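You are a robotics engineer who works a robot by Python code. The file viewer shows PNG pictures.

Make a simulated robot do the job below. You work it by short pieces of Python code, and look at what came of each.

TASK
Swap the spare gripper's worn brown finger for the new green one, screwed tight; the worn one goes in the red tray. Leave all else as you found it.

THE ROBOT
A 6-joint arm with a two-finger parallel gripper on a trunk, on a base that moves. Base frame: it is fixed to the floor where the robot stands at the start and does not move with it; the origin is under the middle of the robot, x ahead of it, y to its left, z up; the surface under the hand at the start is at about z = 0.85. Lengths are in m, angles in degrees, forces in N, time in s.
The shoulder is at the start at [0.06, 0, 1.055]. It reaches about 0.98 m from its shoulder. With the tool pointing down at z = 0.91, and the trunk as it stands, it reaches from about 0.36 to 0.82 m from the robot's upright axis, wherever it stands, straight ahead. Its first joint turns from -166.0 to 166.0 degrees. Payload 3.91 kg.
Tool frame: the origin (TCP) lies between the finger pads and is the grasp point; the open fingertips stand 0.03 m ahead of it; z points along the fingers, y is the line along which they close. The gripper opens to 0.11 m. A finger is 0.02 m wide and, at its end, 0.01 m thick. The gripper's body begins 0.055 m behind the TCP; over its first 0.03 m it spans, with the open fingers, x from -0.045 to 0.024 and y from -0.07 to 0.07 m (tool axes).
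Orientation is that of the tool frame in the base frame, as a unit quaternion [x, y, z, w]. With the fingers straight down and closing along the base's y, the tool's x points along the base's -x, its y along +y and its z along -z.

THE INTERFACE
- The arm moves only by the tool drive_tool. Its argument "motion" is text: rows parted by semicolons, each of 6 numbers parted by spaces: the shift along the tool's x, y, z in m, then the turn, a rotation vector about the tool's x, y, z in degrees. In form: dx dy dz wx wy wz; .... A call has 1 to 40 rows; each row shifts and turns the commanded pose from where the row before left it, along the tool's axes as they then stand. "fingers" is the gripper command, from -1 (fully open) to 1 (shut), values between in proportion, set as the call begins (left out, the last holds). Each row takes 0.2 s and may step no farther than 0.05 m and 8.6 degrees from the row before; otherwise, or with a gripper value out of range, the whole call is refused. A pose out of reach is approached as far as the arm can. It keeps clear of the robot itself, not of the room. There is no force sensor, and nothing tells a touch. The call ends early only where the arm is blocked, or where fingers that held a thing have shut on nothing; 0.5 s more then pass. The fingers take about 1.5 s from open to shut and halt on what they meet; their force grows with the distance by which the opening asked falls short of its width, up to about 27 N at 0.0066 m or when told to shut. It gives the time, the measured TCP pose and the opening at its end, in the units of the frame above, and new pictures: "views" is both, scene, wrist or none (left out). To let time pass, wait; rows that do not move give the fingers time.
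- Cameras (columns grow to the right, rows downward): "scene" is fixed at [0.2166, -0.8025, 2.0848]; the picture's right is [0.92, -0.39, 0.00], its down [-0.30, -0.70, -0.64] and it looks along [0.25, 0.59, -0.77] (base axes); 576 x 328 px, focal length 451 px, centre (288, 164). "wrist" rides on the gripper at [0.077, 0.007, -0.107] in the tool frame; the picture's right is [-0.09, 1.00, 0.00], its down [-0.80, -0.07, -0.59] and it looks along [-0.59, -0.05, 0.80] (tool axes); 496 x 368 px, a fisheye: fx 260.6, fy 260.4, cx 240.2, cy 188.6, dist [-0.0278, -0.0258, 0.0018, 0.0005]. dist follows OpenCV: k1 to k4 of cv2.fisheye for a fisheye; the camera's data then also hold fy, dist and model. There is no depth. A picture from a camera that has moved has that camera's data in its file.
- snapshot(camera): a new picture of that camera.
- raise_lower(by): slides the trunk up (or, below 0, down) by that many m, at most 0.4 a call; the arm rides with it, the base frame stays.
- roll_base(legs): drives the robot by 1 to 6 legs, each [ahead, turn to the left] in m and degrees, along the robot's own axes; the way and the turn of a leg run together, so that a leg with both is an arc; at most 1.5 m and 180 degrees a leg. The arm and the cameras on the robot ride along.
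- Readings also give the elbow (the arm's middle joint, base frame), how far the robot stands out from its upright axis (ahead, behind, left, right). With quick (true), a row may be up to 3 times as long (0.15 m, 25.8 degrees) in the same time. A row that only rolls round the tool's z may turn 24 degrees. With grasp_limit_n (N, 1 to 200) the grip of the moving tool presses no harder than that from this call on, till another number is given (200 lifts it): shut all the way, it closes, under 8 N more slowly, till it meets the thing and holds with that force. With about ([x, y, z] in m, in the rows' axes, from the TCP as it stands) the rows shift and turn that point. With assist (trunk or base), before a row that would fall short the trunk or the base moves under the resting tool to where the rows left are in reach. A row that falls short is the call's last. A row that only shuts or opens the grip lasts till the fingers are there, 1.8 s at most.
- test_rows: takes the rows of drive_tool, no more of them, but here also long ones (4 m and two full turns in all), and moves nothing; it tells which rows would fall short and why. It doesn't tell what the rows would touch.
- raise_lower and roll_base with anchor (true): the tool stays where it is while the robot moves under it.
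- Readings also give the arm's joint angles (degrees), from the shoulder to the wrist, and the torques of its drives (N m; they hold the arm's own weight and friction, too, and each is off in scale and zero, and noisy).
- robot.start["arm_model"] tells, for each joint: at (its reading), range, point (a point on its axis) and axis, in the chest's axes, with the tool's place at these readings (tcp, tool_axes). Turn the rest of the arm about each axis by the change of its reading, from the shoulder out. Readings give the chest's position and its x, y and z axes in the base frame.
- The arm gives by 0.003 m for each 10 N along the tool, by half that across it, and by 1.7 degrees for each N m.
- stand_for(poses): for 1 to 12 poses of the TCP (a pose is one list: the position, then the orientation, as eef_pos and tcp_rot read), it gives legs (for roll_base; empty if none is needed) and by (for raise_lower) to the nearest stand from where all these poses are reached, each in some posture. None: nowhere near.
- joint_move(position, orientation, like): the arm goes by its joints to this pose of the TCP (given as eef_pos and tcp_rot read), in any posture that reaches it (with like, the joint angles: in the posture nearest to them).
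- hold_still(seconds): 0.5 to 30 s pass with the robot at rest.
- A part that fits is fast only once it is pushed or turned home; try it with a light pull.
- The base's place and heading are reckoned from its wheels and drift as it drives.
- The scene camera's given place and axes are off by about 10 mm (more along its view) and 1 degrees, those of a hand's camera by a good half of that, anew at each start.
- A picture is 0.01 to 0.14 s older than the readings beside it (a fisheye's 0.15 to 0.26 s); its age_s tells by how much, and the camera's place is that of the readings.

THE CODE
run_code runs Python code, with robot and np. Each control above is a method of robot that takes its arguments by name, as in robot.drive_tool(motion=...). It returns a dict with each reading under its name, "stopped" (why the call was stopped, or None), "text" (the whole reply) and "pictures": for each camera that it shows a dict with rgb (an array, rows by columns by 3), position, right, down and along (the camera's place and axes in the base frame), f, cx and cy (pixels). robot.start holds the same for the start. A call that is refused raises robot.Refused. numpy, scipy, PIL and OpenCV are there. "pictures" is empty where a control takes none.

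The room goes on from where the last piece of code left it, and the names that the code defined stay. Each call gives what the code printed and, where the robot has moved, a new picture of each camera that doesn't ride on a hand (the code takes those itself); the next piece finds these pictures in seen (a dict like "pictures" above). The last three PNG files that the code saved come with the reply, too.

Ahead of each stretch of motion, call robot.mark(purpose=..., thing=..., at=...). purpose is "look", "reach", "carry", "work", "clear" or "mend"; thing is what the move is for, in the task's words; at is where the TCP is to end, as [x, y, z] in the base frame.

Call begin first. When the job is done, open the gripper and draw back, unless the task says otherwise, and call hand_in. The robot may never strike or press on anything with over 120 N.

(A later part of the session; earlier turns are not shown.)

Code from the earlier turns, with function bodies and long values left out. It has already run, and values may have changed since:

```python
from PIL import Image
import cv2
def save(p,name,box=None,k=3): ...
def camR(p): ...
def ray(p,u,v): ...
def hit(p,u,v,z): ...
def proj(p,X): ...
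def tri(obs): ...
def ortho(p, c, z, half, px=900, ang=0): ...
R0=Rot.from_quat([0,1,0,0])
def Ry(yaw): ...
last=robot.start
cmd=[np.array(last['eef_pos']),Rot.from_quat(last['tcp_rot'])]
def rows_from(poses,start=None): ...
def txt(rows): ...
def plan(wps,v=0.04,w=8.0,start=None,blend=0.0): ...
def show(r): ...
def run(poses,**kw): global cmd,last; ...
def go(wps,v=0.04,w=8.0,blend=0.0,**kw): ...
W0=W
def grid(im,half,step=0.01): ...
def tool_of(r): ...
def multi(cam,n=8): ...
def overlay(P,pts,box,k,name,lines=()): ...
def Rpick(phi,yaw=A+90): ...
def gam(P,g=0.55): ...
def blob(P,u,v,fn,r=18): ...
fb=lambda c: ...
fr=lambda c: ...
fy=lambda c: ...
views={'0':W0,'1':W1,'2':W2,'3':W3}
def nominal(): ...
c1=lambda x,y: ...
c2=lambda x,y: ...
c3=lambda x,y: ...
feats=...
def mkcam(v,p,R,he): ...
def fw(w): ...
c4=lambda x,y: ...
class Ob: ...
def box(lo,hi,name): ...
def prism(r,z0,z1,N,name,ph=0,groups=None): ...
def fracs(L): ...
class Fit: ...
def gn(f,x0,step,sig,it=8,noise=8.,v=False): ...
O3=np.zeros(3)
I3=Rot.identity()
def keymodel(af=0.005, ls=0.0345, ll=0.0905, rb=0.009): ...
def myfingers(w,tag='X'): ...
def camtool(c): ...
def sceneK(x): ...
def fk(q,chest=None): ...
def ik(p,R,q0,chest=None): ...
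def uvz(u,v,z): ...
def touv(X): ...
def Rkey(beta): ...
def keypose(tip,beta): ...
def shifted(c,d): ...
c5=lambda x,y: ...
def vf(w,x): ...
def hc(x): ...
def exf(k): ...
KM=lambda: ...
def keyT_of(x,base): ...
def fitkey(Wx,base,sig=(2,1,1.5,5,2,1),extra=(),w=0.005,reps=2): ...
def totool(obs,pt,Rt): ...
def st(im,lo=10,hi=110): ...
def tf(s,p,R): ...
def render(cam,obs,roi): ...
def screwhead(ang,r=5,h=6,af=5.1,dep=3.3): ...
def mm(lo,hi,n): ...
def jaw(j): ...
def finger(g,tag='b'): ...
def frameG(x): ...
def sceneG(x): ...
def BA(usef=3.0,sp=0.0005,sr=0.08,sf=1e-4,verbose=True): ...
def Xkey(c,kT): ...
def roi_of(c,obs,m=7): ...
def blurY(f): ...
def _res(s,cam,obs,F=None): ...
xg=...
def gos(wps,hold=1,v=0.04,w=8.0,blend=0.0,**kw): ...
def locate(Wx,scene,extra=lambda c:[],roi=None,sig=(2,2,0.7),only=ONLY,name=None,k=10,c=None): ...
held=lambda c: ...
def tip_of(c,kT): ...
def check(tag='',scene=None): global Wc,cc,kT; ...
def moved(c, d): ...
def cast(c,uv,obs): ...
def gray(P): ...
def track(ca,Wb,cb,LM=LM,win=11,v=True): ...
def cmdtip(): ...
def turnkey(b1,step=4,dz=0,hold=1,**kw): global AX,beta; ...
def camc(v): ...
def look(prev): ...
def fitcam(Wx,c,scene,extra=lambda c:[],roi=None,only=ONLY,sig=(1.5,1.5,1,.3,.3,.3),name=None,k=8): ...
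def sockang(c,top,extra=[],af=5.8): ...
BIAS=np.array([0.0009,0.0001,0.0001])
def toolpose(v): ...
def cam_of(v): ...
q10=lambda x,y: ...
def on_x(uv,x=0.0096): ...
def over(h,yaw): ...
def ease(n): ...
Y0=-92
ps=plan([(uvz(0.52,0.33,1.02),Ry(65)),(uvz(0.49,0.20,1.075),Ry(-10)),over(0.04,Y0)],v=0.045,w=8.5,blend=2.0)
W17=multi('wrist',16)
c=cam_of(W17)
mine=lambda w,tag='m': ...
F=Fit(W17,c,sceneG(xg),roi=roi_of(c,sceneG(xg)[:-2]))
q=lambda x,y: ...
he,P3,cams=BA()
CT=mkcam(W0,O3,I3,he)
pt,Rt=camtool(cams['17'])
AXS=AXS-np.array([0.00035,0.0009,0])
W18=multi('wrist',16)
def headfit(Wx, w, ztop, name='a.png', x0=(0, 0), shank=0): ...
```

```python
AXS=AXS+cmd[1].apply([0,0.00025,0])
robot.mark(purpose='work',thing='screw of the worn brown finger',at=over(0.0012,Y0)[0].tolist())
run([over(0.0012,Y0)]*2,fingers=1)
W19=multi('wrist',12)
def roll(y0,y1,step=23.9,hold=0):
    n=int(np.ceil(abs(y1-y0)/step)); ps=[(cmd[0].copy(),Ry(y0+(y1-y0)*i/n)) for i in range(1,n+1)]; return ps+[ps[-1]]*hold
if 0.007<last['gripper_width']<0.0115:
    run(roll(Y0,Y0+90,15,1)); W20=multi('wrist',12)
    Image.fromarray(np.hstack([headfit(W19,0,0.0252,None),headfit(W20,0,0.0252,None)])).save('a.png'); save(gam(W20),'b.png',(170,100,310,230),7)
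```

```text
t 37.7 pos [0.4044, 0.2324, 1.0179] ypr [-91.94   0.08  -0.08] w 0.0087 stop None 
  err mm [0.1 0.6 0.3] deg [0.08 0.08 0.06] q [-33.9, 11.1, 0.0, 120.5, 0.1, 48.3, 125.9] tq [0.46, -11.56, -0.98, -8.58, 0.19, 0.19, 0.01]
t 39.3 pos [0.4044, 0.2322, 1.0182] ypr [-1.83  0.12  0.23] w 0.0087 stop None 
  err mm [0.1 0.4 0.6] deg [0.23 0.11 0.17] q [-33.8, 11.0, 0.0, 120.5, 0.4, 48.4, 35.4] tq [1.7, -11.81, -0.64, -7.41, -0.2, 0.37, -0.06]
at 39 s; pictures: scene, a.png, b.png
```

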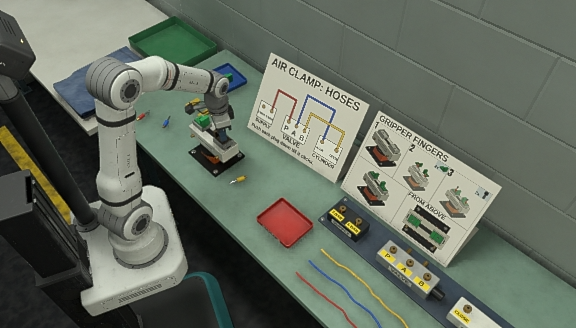

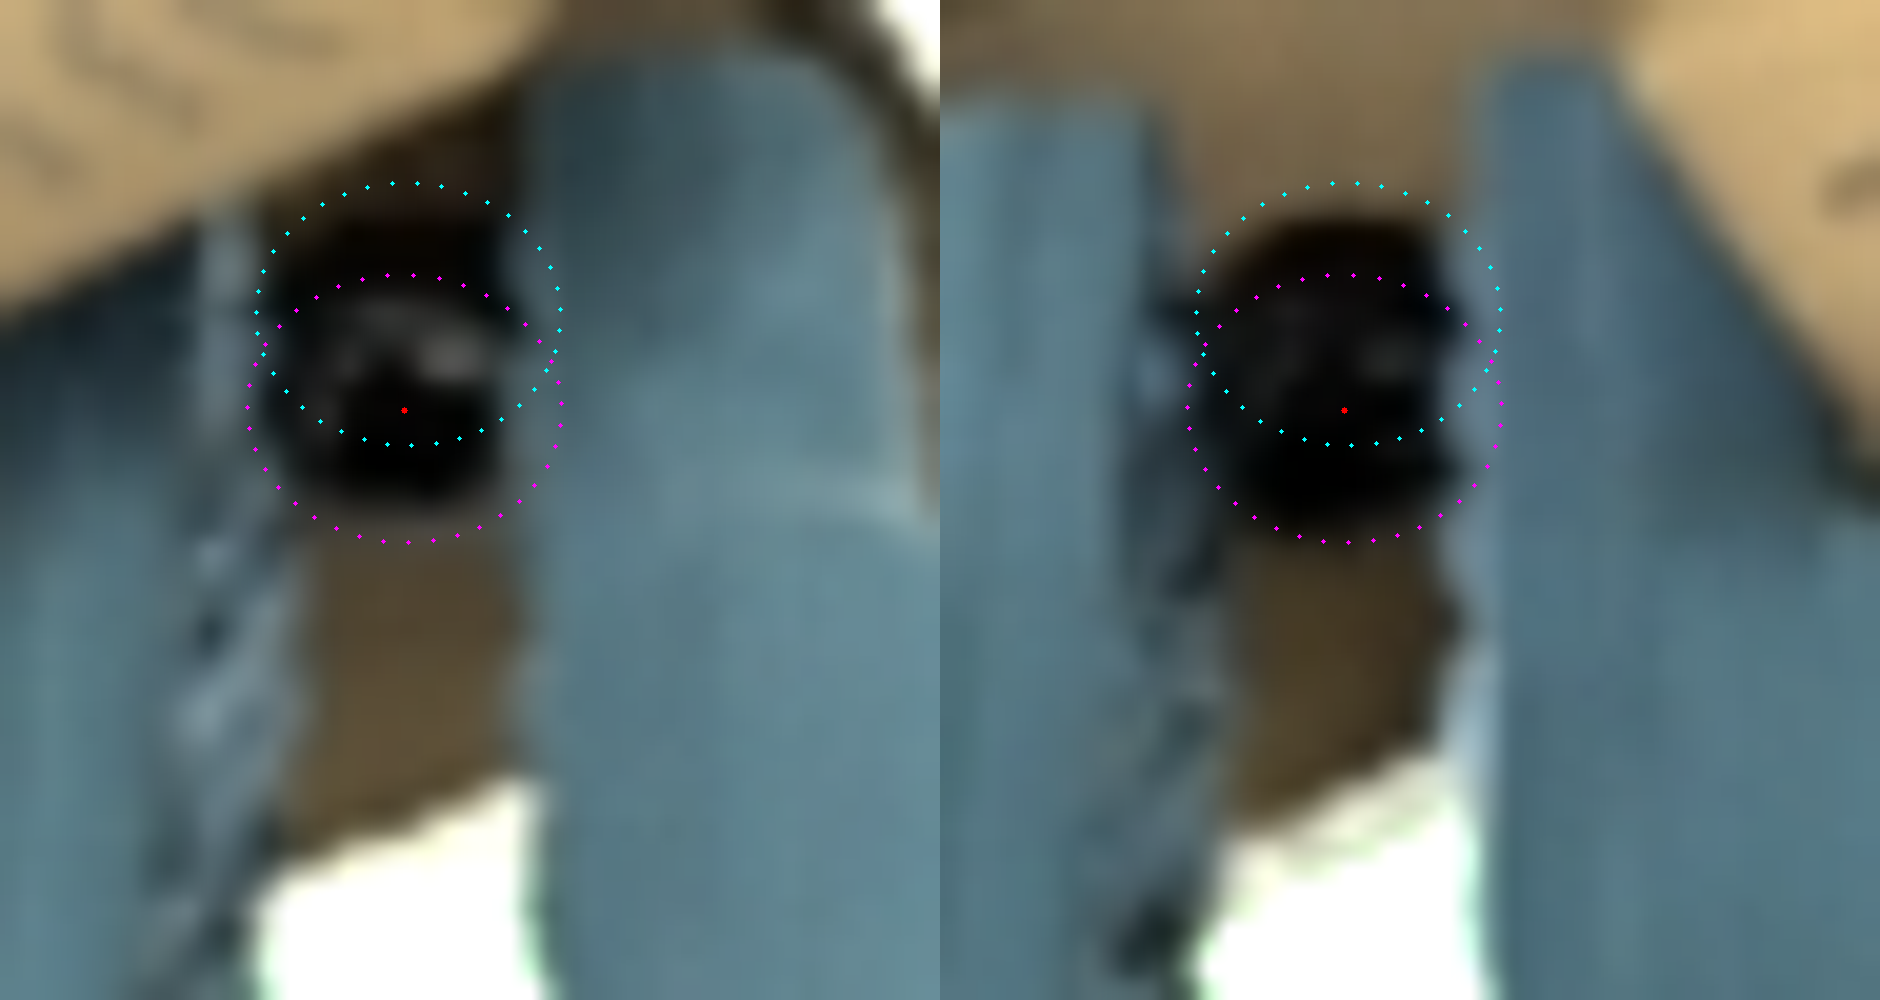

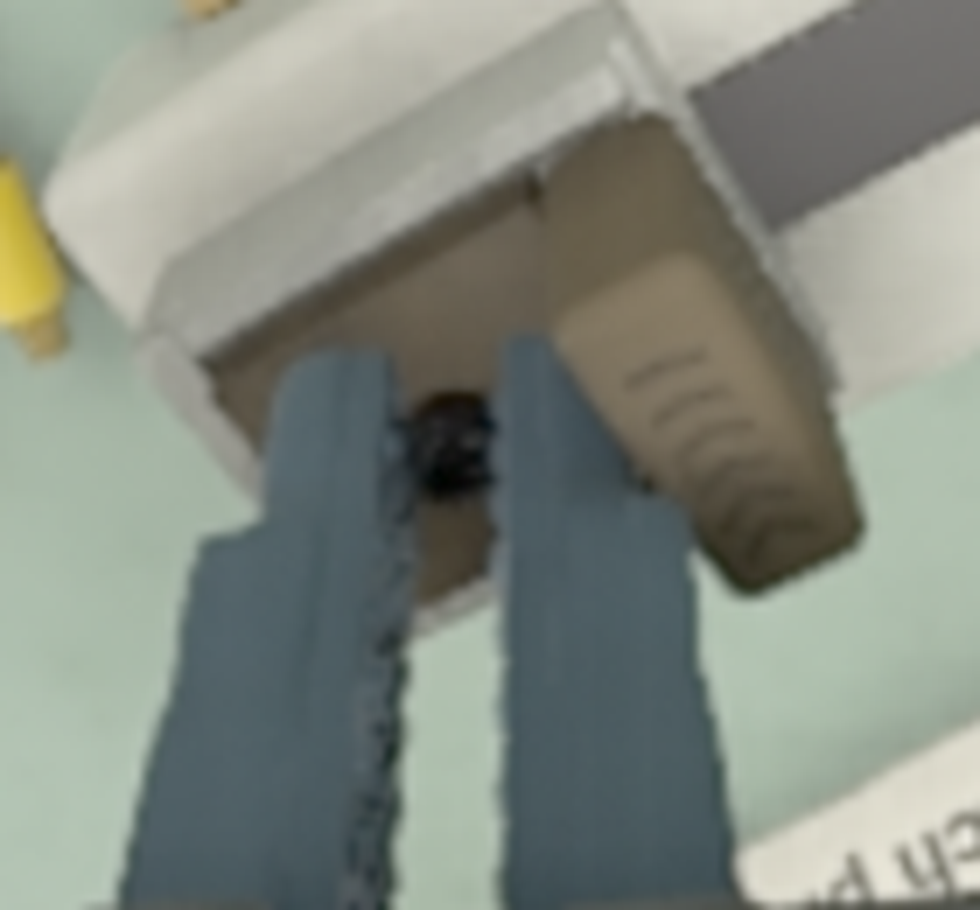

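```python
Y1=201
run(roll(Y0+90,Y1,hold=0)); W21=multi('wrist',8)
run([tuple(cmd)],fingers=fw(0.0135)); W22=multi('wrist',16)
Image.fromarray(np.hstack([headfit(W21,0,0.0252,None),headfit(W22,0,0.0252,None)])).save('a.png'); save(gam(W22),'b.png',(170,100,310,230),7)
```

```text
t 41.6 pos [0.4044, 0.2323, 1.0187] ypr [-158.91    0.15   -0.2 ] w 0.0086 stop None 
  err mm [0.1 0.5 1.1] deg [ 0.25 -0.07  0.09] q [-33.9, 11.0, 0.0, 120.5, 0.2, 48.3, -167.3] tq [0.82, -10.11, -0.79, -6.5, -0.31, 0.55, -0.08]
t 42.1 pos [0.4053, 0.2319, 1.0179] ypr [-158.8    -0.11   -0.02] w 0.0135 stop None 
  err mm [1.  0.1 0.3] deg [-0.02  0.11  0.2 ] q [-34.0, 11.1, 0.0, 120.5, -0.1, 48.5, -167.2] tq [0.53, -10.83, -0.88, -8.89, -0.04, 0.05, 0.03]
at 42 s; pictures: scene, a.png, b.png
```

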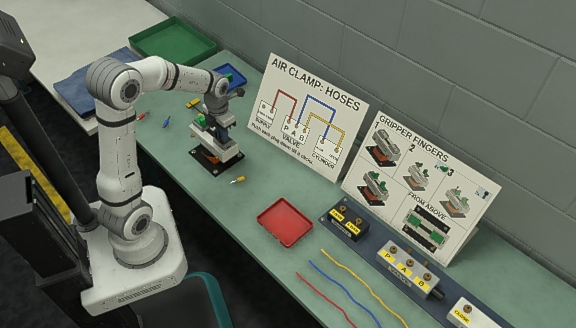

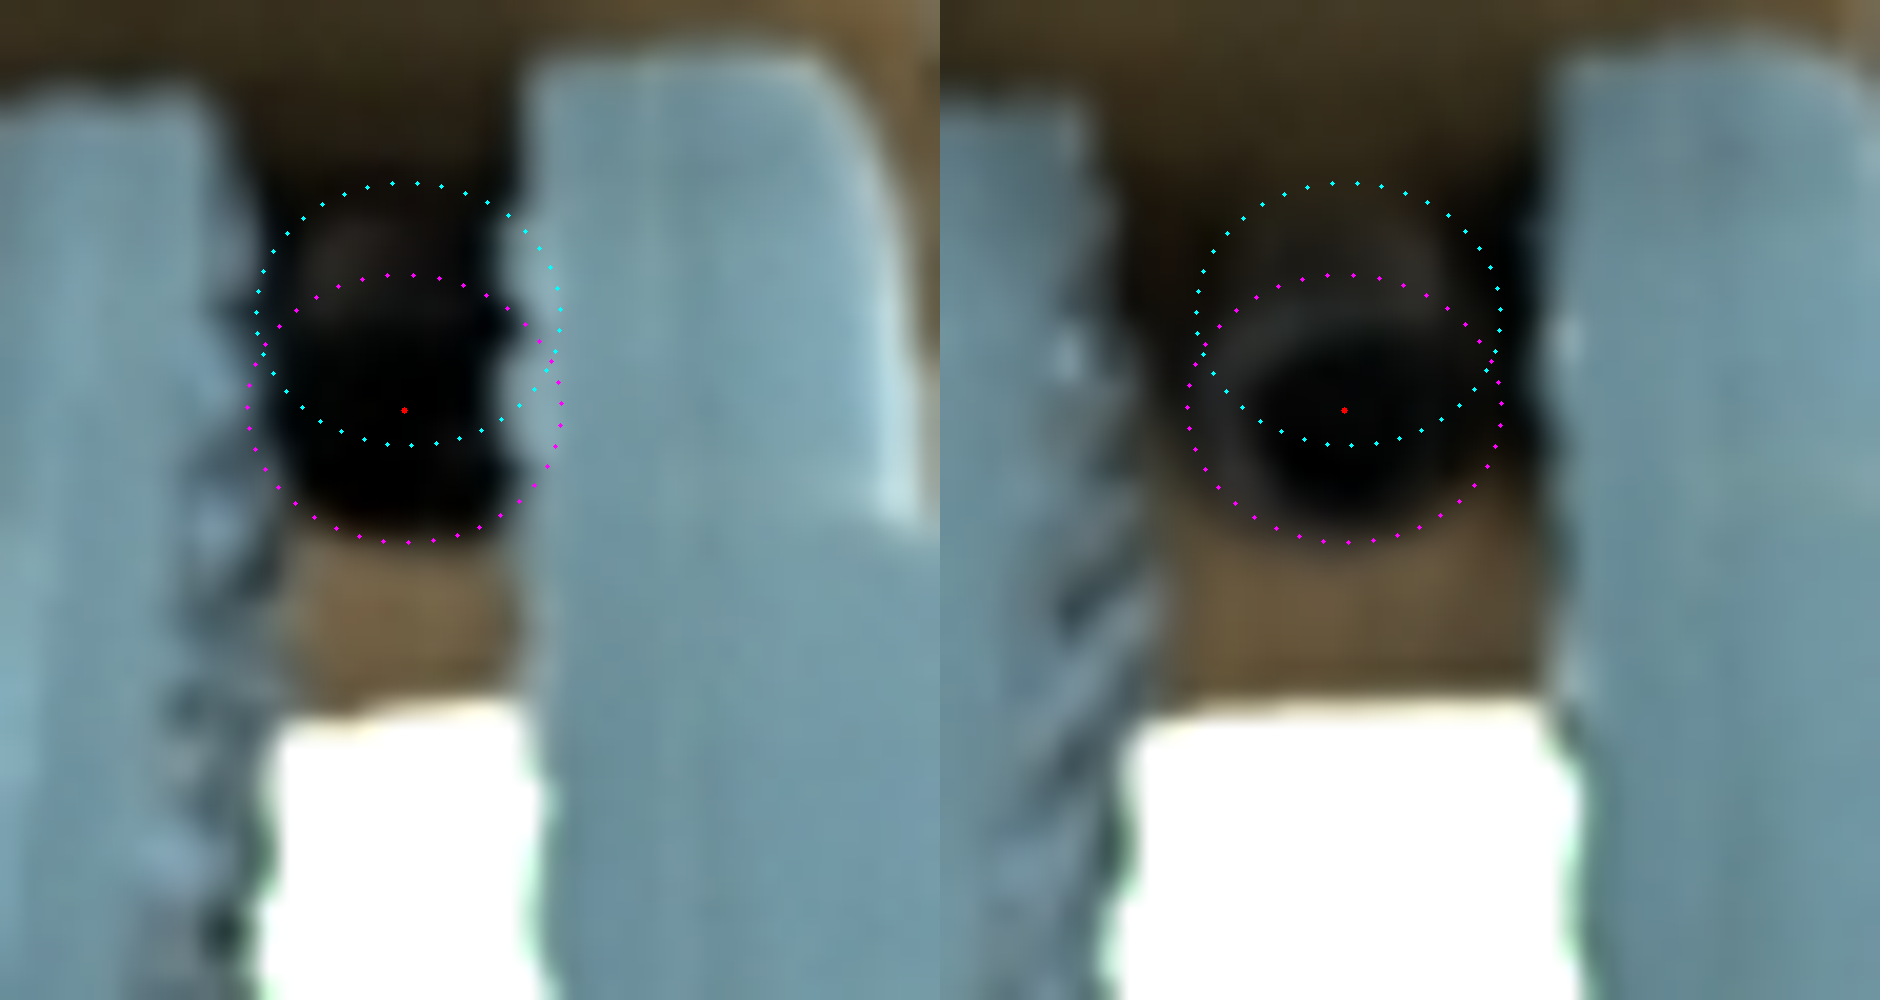

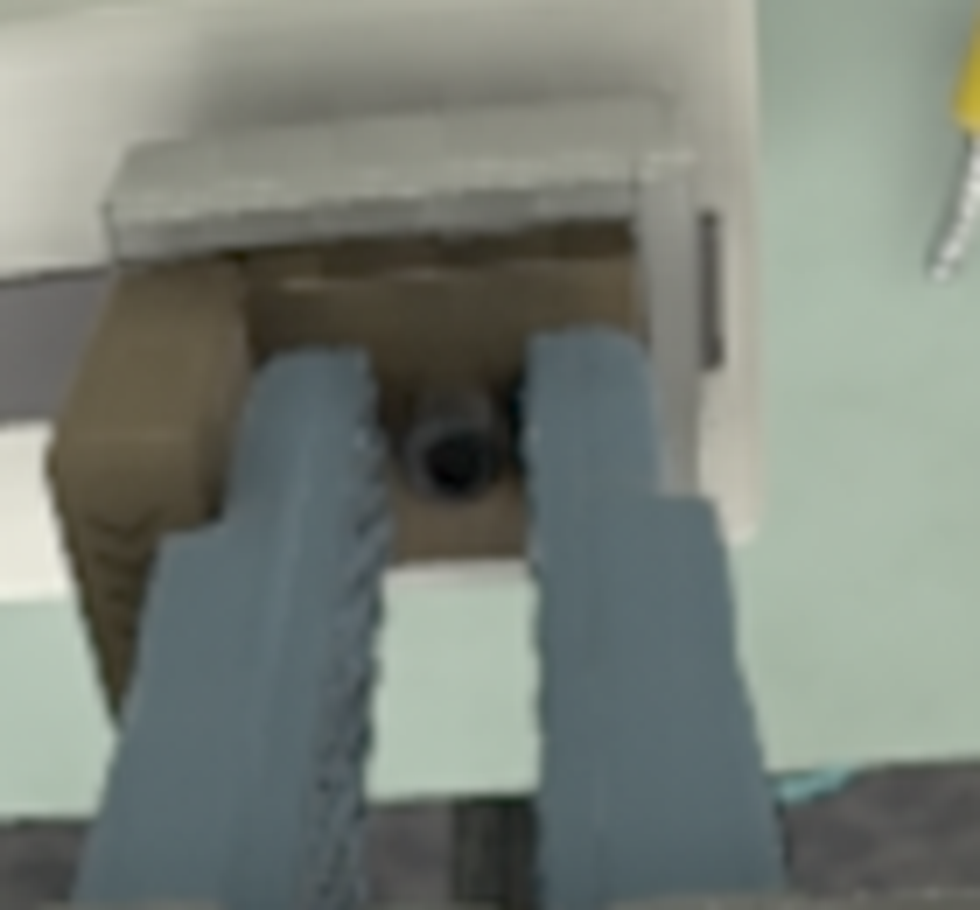

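```python
def rewind(h,ya,yb,w=0.0135):
    global cmd
    up=over(0.031,ya); ps=[over((0.031+h)/2,ya),up]
    n=int(np.ceil(abs(yb-ya)/23.9)); ps+=[(up[0],Ry(ya+(yb-ya)*i/n)) for i in range(1,n+1)]
    ps+=[over(0.018+h/2,yb),over(h+0.004,yb),over(h,yb)]
    return run(ps)
shots=[]
def unscrew(h):
    rewind(h,Y1,Y0); a=multi('wrist',12)
    if last['stopped'] or np.linalg.norm(np.array(last['eef_pos'])-cmd[0]-BIAS)>0.0025: print('unexpected'); return False
    run([over(h,Y0)],fingers=1)
    if not 0.007<last['gripper_width']<0.0105: print('no grip'); return False
    b=multi('wrist',4)
    up=over(h+0.002,Y0); n=13
    run([up]+[(up[0],Ry(Y0+(Y1-Y0)*i/n)) for i in range(1,n+1)]); c=multi('wrist',12); shots.append((a,b,c)); return True
unscrew(0.002)
Image.fromarray(np.hstack([headfit(W18,0,0.0252,None),headfit(shots[-1][0],0,0.0252,None)])).save('a.png')
def diffpic(a,b,box=(170,100,310,230),k=7,name='b.png'): save(np.stack([gray(gam(a)),gray(gam(b)),gray(gam(b))],-1),name,box,k)
diffpic(W21,shots[-1][2])
```

```text
t 46.1 pos [0.4045, 0.232, 1.0197] ypr [-91.94   0.     0.  ] w 0.0134 stop None 
  err mm [0.2 0.2 1.3] deg [0.   0.   0.06] q [-33.9, 11.0, 0.0, 120.5, 0.0, 48.5, 125.9] tq [0.4, -11.62, -0.58, -8.4, 0.08, -0.15, -0.11]
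t 46.7 pos [0.4055, 0.2328, 1.0199] ypr [-91.94   0.08   0.08] w 0.0083 stop None 
  err mm [1.2 1.  1.5] deg [ 0.08 -0.08  0.06] q [-33.9, 11.0, 0.0, 120.4, -0.1, 48.5, 126.0] tq [0.14, -10.46, -1.23, -7.91, 0.3, 0.36, -0.06]
t 50.0 pos [0.4044, 0.2323, 1.0206] ypr [-159.02    0.18   -0.32] w 0.0083 stop None 
  err mm [0.1 0.5 0.2] deg [ 0.36 -0.05 -0.02] q [-33.9, 10.8, 0.0, 120.5, 0.2, 48.5, -167.2] tq [1.08, -13.0, -0.69, -8.63, -0.3, 0.34, 0.0]
at 50 s; pictures: scene, a.png, b.png
```

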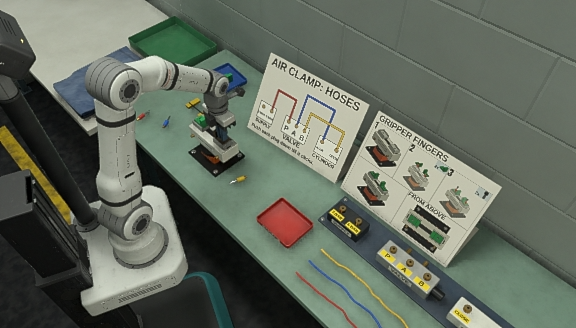

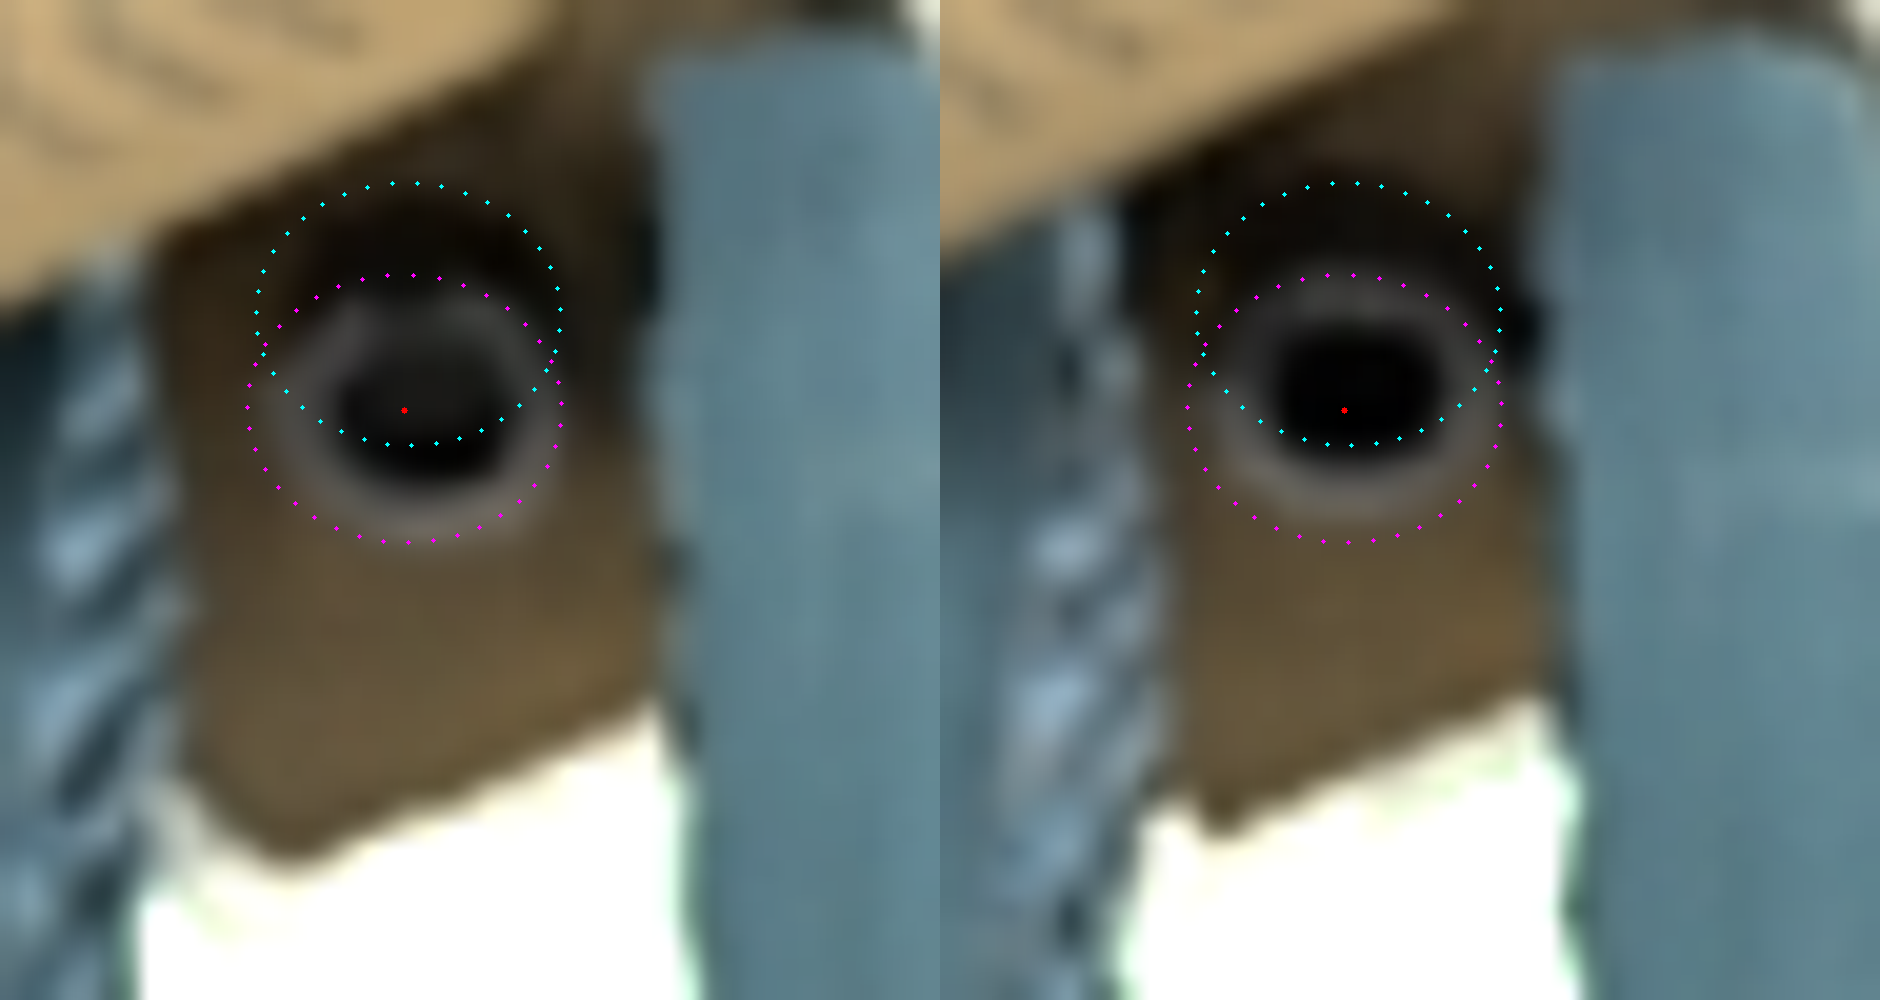

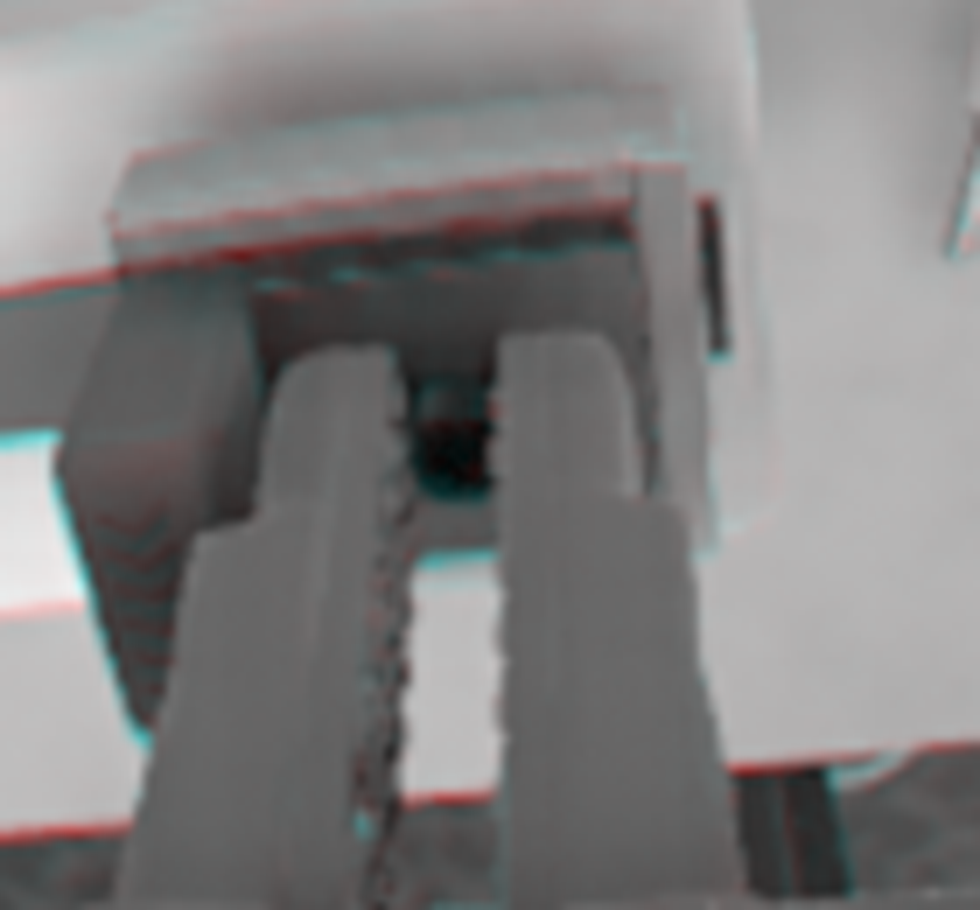

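```python
def release(): 
    run([tuple(cmd)],fingers=fw(0.0135)); return multi('wrist',16)
rel=[W22,release()]
def shift_of(a,b,box):
    x0,y0,x1,y1=box; A_=cv2.cvtColor(a['rgb'].astype(np.float32),cv2.COLOR_RGB2GRAY); B_=cv2.cvtColor(b['rgb'].astype(np.float32),cv2.COLOR_RGB2GRAY)
    k=10; m=6; t=cv2.resize(A_[y0:y1,x0:x1],None,fx=k,fy=k,interpolation=cv2.INTER_CUBIC); s=cv2.resize(B_[y0-m:y1+m,x0-m:x1+m],None,fx=k,fy=k,interpolation=cv2.INTER_CUBIC)
    r=cv2.matchTemplate(s,t,cv2.TM_CCOEFF_NORMED); _,mx,_,l=cv2.minMaxLoc(r); return (round(l[0]/k-m,2),round(l[1]/k-m,2),round(mx,2))
def cmp_(a,b): print('head',shift_of(a,b,(229,155,241,174)),'slot',shift_of(a,b,(267,124,278,156)),'jaw',shift_of(a,b,(180,118,215,140)),'far edge',shift_of(a,b,(228,176,242,186)))
cmp_(rel[0],rel[1])
Image.fromarray(np.hstack([headfit(r,0,0.0252,None) for r in rel])).save('a.png'); diffpic(*rel)
```

```text
t 50.5 pos [0.4042, 0.2313, 1.0206] ypr [-158.91   -0.15    0.2 ] w 0.0132 stop None 
  err mm [-0.1 -0.5  0.2] deg [-0.25  0.07  0.09] q [-34.1, 10.9, 0.0, 120.2, -0.2, 49.1, -166.9] tq [0.32, -11.1, -0.9, -9.37, 0.01, -0.04, 0.01]
head (-1.2, -1.2, 0.89) slot (0.4, -2.4, 0.95) jaw (1.4, -1.5, 0.99) far edge (-2.4, -1.9, 0.99)
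at 51 s; pictures: scene, a.png, b.png
```

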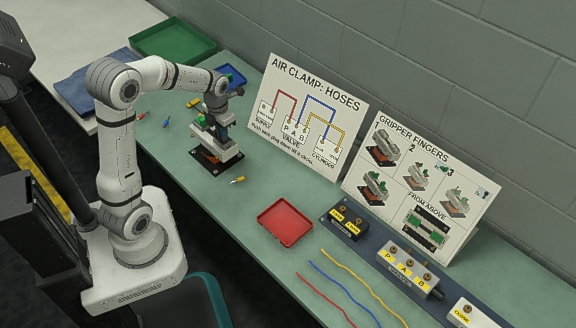

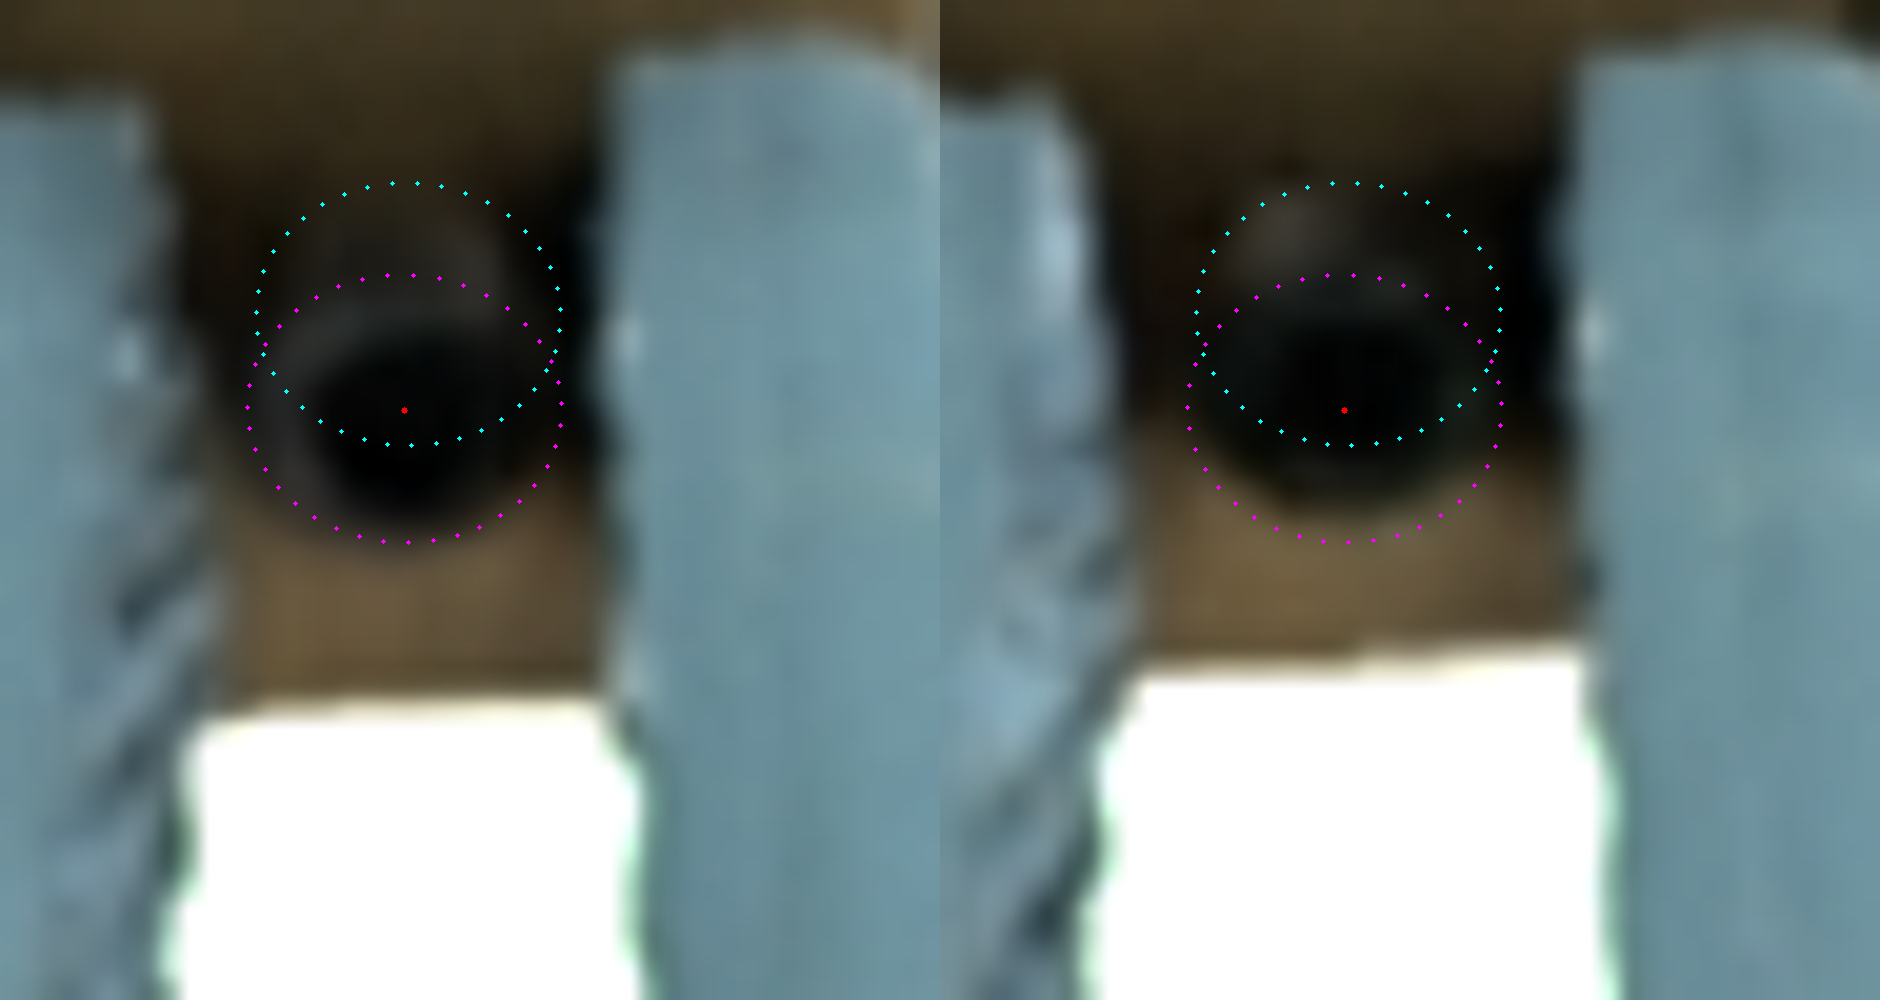

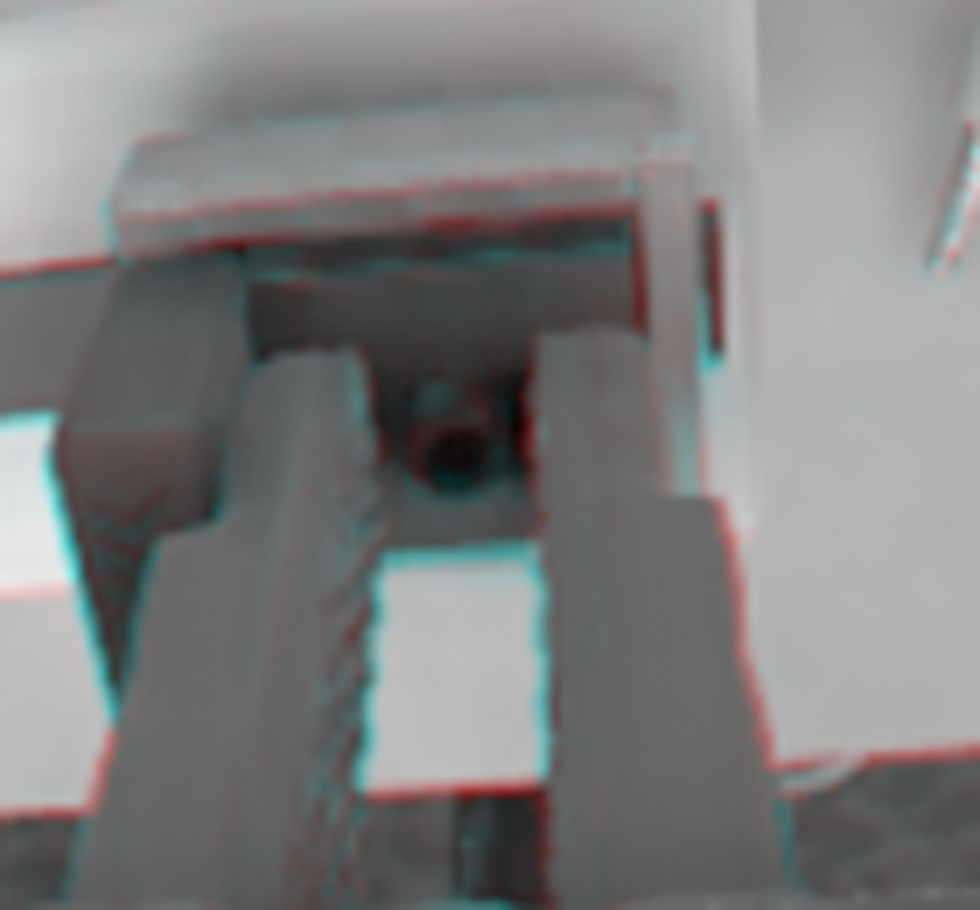

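```python
def unscrew(h,pull=0.003):
    rewind(h,Y1,Y0); a=multi('wrist',8)
    if last['stopped'] or np.linalg.norm(np.array(last['eef_pos'])-cmd[0]-BIAS)>0.003: print('unexpected'); return False
    run([over(h,Y0)],fingers=1)
    if not 0.007<last['gripper_width']<0.0105: print('no grip'); return False
    b=multi('wrist',8)
    up=over(h+pull,Y0); n=13
    run([up]+[(up[0],Ry(Y0+(Y1-Y0)*i/n)) for i in range(1,n+1)]); c=multi('wrist',12); shots.append((a,b,c)); return True
unscrew(0.0018)
cmp_(shots[-2][2],shots[-1][2])
Image.fromarray(np.hstack([headfit(s[0],0,0.0252,None) for s in shots[-2:]])).save('a.png'); diffpic(shots[-2][2],shots[-1][2])
```

```text
t 54.4 pos [0.4059, 0.2318, 1.0184] ypr [-92.11  -0.17  -0.32] w 0.0132 stop None 
  err mm [1.6 0.  0.2] deg [-0.16  0.33 -0.11] q [-33.9, 11.2, 0.0, 120.2, 0.1, 49.0, 125.9] tq [0.25, -11.51, -0.89, -8.53, 0.12, -0.12, -0.06]
t 55.0 pos [0.4056, 0.232, 1.0182] ypr [-92.11  -0.32   0.17] w 0.0087 stop None 
  err mm [1.3 0.2 0. ] deg [-0.33 -0.16 -0.11] q [-34.1, 11.1, 0.0, 120.4, -0.5, 48.6, 126.5] tq [0.25, -11.91, -0.92, -8.75, 0.03, -0.22, 0.01]
t 58.3 pos [0.4043, 0.2322, 1.0204] ypr [-159.02    0.02   -0.11] w 0.0086 stop None 
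  err mm [ 0.   0.4 -0.8] deg [ 0.11  0.02 -0.02] q [-33.9, 10.9, 0.0, 120.4, 0.1, 48.8, -167.1] tq [0.16, -14.1, -1.01, -10.93, -0.02, -0.28, -0.04]
head (0.2, 0.7, 0.95) slot (0.1, 0.3, 0.97) jaw (0.2, -0.9, 0.99) far edge (-0.1, -0.1, 1.0)
at 58 s; pictures: scene, a.png, b.png
```

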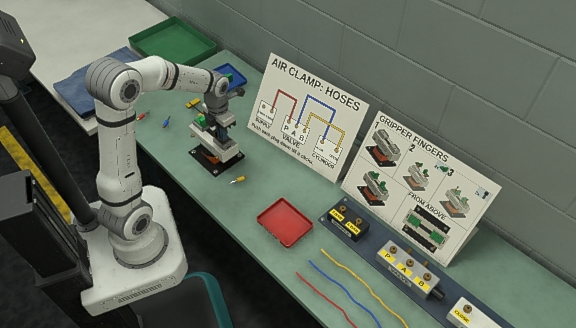

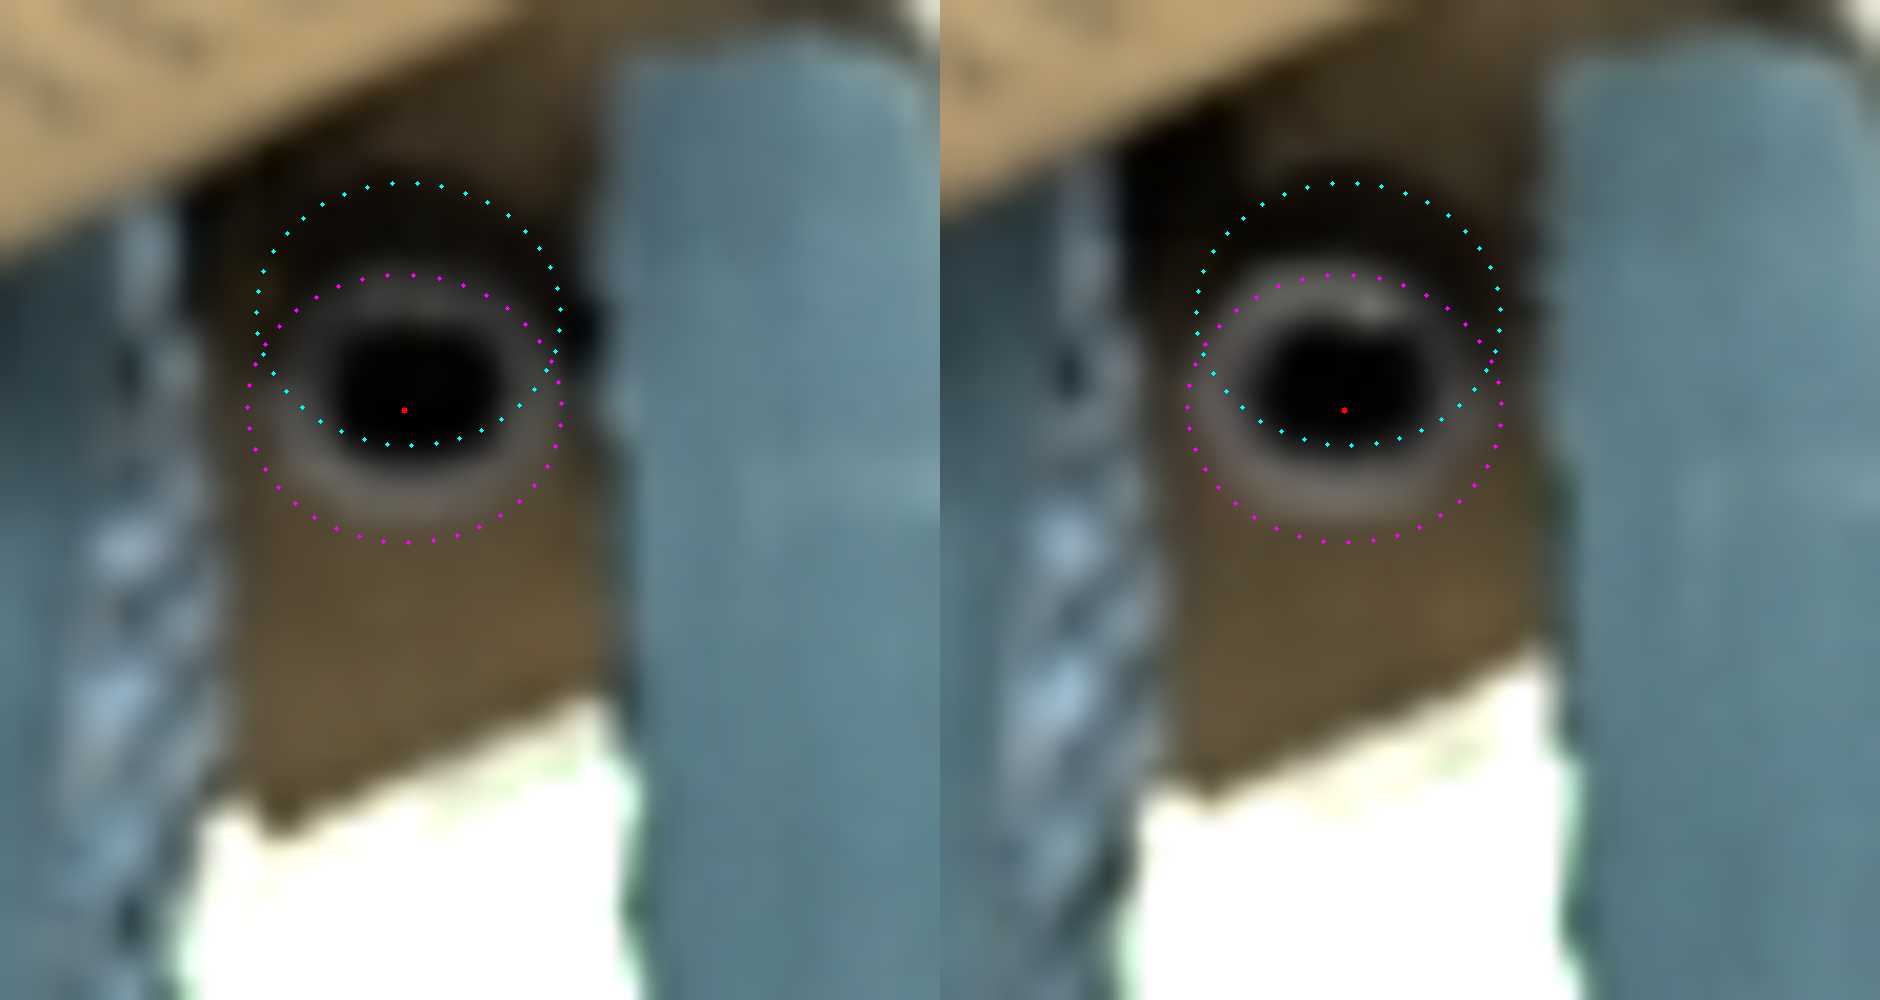

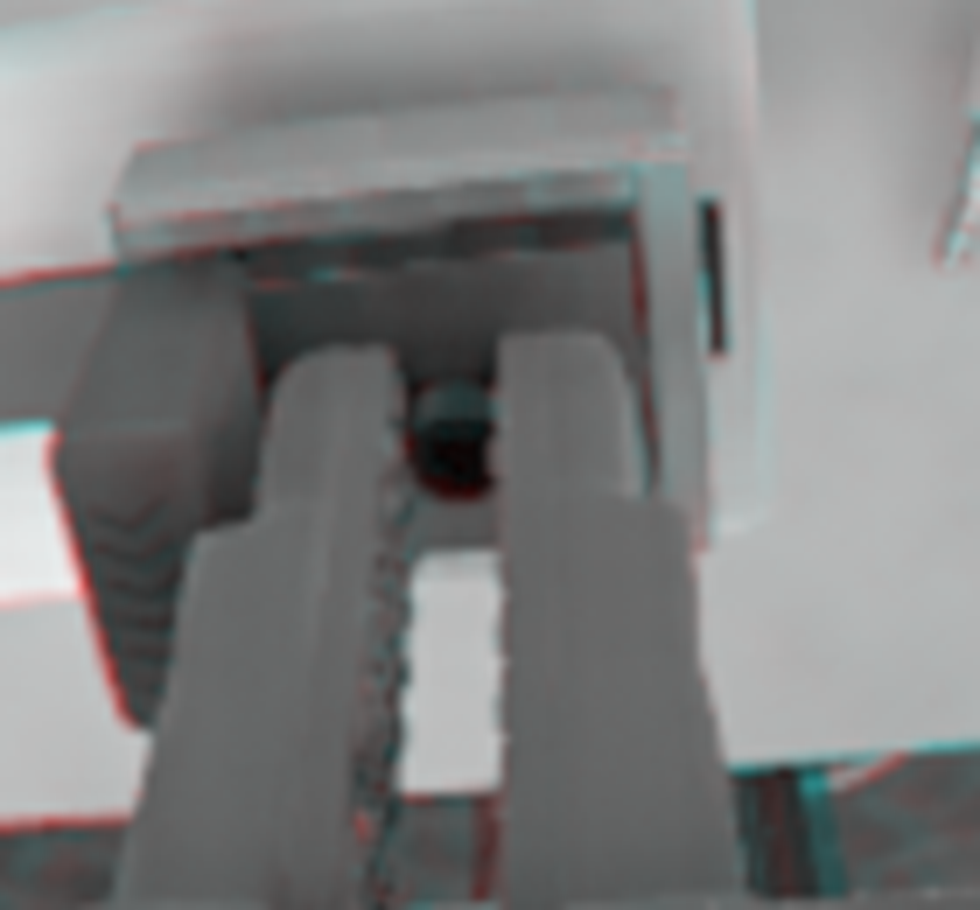

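```python
h=0.0018
def more(n):
    global h
    for i in range(n):
        h+=0.00082; rel.append(release())
        if not unscrew(h): break
        cmp_(shots[-2][2],shots[-1][2]); tq=last['joint torques']
        if tq[1]>-12.6: print('may be free'); break
    Image.fromarray(np.hstack([headfit(s[0],0,0.0252,None) for s in shots[-2:]])).save('a.png'); diffpic(shots[-2][2],shots[-1][2]); print('h',h,len(shots))
more(3)
```

```text
t 58.9 pos [0.4039, 0.232, 1.0231] ypr [-159.02    0.02   -0.11] w 0.0135 stop None 
  err mm [-0.4  0.2  1.9] deg [ 0.11  0.02 -0.02] q [-33.9, 10.8, 0.0, 120.2, 0.1, 49.0, -167.1] tq [0.3, -11.45, -0.89, -8.99, 0.04, -0.03, 0.02]
t 62.9 pos [0.4054, 0.2324, 1.0188] ypr [-91.94  -0.16   0.  ] w 0.0135 stop None 
  err mm [ 1.1  0.6 -0.2] deg [-0.16  0.    0.06] q [-34.0, 11.1, 0.0, 120.3, -0.1, 48.8, 126.0] tq [0.35, -11.14, -0.85, -8.92, 0.1, -0.15, -0.09]
t 63.4 pos [0.4054, 0.2324, 1.0186] ypr [-91.94  -0.16   0.  ] w 0.0087 stop None 
  err mm [ 1.1  0.6 -0.4] deg [-0.16  0.    0.06] q [-34.0, 11.1, 0.0, 120.3, -0.1, 48.7, 126.0] tq [0.71, -11.24, -0.81, -8.44, 0.2, -0.15, -0.05]
t 66.7 pos [0.4057, 0.2327, 1.0197] ypr [-158.8    -0.02    0.11] w 0.0088 stop None 
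  err mm [ 1.4  0.9 -2.3] deg [-0.11 -0.02  0.2 ] q [-33.9, 10.8, 0.0, 120.4, 0.1, 48.7, -167.3] tq [1.78, -15.25, -0.68, -10.95, -0.2, 0.25, 0.02]
head (0.4, 1.2, 0.95) slot (-0.3, -0.1, 0.96) jaw (0.0, 1.5, 0.99) far edge (0.0, 0.7, 0.99)
t 67.3 pos [0.4061, 0.2313, 1.0233] ypr [-158.8     0.11    0.02] w 0.0137 stop None 
  err mm [ 1.8 -0.5  1.3] deg [ 0.02 -0.11  0.2 ] q [-33.9, 10.6, 0.0, 120.2, 0.0, 49.1, -167.4] tq [0.49, -11.27, -0.87, -8.94, -0.02, 0.01, 0.03]
t 71.4 pos [0.4051, 0.2324, 1.0202] ypr [-92.11   0.     0.  ] w 0.0137 stop None 
  err mm [0.8 0.6 0.4] deg [ 0.    0.   -0.11] q [-33.9, 10.8, 0.0, 120.4, 0.0, 48.8, 125.9] tq [0.71, -11.12, -0.72, -8.4, 0.12, -0.14, -0.07]
t 72.2 pos [0.4047, 0.2331, 1.0215] ypr [-92.11   0.     0.  ] w 0.0086 stop None 
  err mm [0.4 1.3 1.7] deg [ 0.    0.   -0.11] q [-33.9, 10.9, 0.0, 120.4, 0.0, 48.7, 125.9] tq [0.4, -11.68, -1.22, -8.83, 0.26, -0.02, -0.1]
t 75.5 pos [0.4051, 0.2322, 1.0214] ypr [-159.27   -0.23   -0.04] w 0.0087 stop None 
  err mm [ 0.8  0.4 -1.4] deg [-0.04  0.23 -0.27] q [-34.0, 10.9, 0.0, 120.2, 0.0, 49.1, -167.0] tq [0.54, -13.8, -0.91, -10.99, 0.04, -0.26, -0.09]
head (0.6, -0.8, 0.94) slot (-0.1, -1.1, 0.99) jaw (0.2, -1.2, 0.99) far edge (0.1, -1.2, 0.99)
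t 76.2 pos [0.405, 0.2333, 1.0238] ypr [-159.27   -0.11   -0.02] w 0.0137 stop None 
  err mm [0.7 1.5 1. ] deg [-0.02  0.11 -0.27] q [-34.0, 10.8, 0.0, 120.0, 0.1, 49.4, -167.0] tq [0.35, -11.06, -0.94, -8.71, 0.09, -0.05, 0.05]
t 80.1 pos [0.4055, 0.2329, 1.0215] ypr [-92.11  -0.33  -0.16] w 0.0137 stop None 
  err mm [1.2 1.1 0.8] deg [-0.32  0.17 -0.11] q [-34.0, 11.0, 0.0, 120.1, -0.1, 49.2, 126.2] tq [0.75, -11.69, -0.75, -8.56, 0.08, -0.12, -0.09]
t 80.9 pos [0.4055, 0.2327, 1.0213] ypr [-91.94   0.08  -0.08] w 0.0087 stop None 
  err mm [1.2 0.9 0.6] deg [0.08 0.08 0.06] q [-33.9, 10.8, 0.0, 120.3, 0.1, 48.8, 125.8] tq [1.31, -11.08, -0.68, -8.33, -0.16, 0.48, -0.11]
t 84.2 pos [0.407, 0.2332, 1.0225] ypr [-158.91    0.09    0.13] w 0.0087 stop None 
  err mm [ 2.7  1.4 -1.2] deg [-0.09 -0.13  0.09] q [-34.0, 10.6, 0.0, 120.1, -0.1, 49.3, -166.9] tq [0.8, -11.26, -0.48, -9.42, 0.16, 0.03, 0.02]
head (-0.4, 0.1, 0.96) slot (-1.2, -1.1, 0.98) jaw (0.5, -2.4, 0.99) far edge (0.1, -2.8, 0.95)
may be free
h 0.00426 5
at 84 s; pictures: scene, a.png, b.png
```

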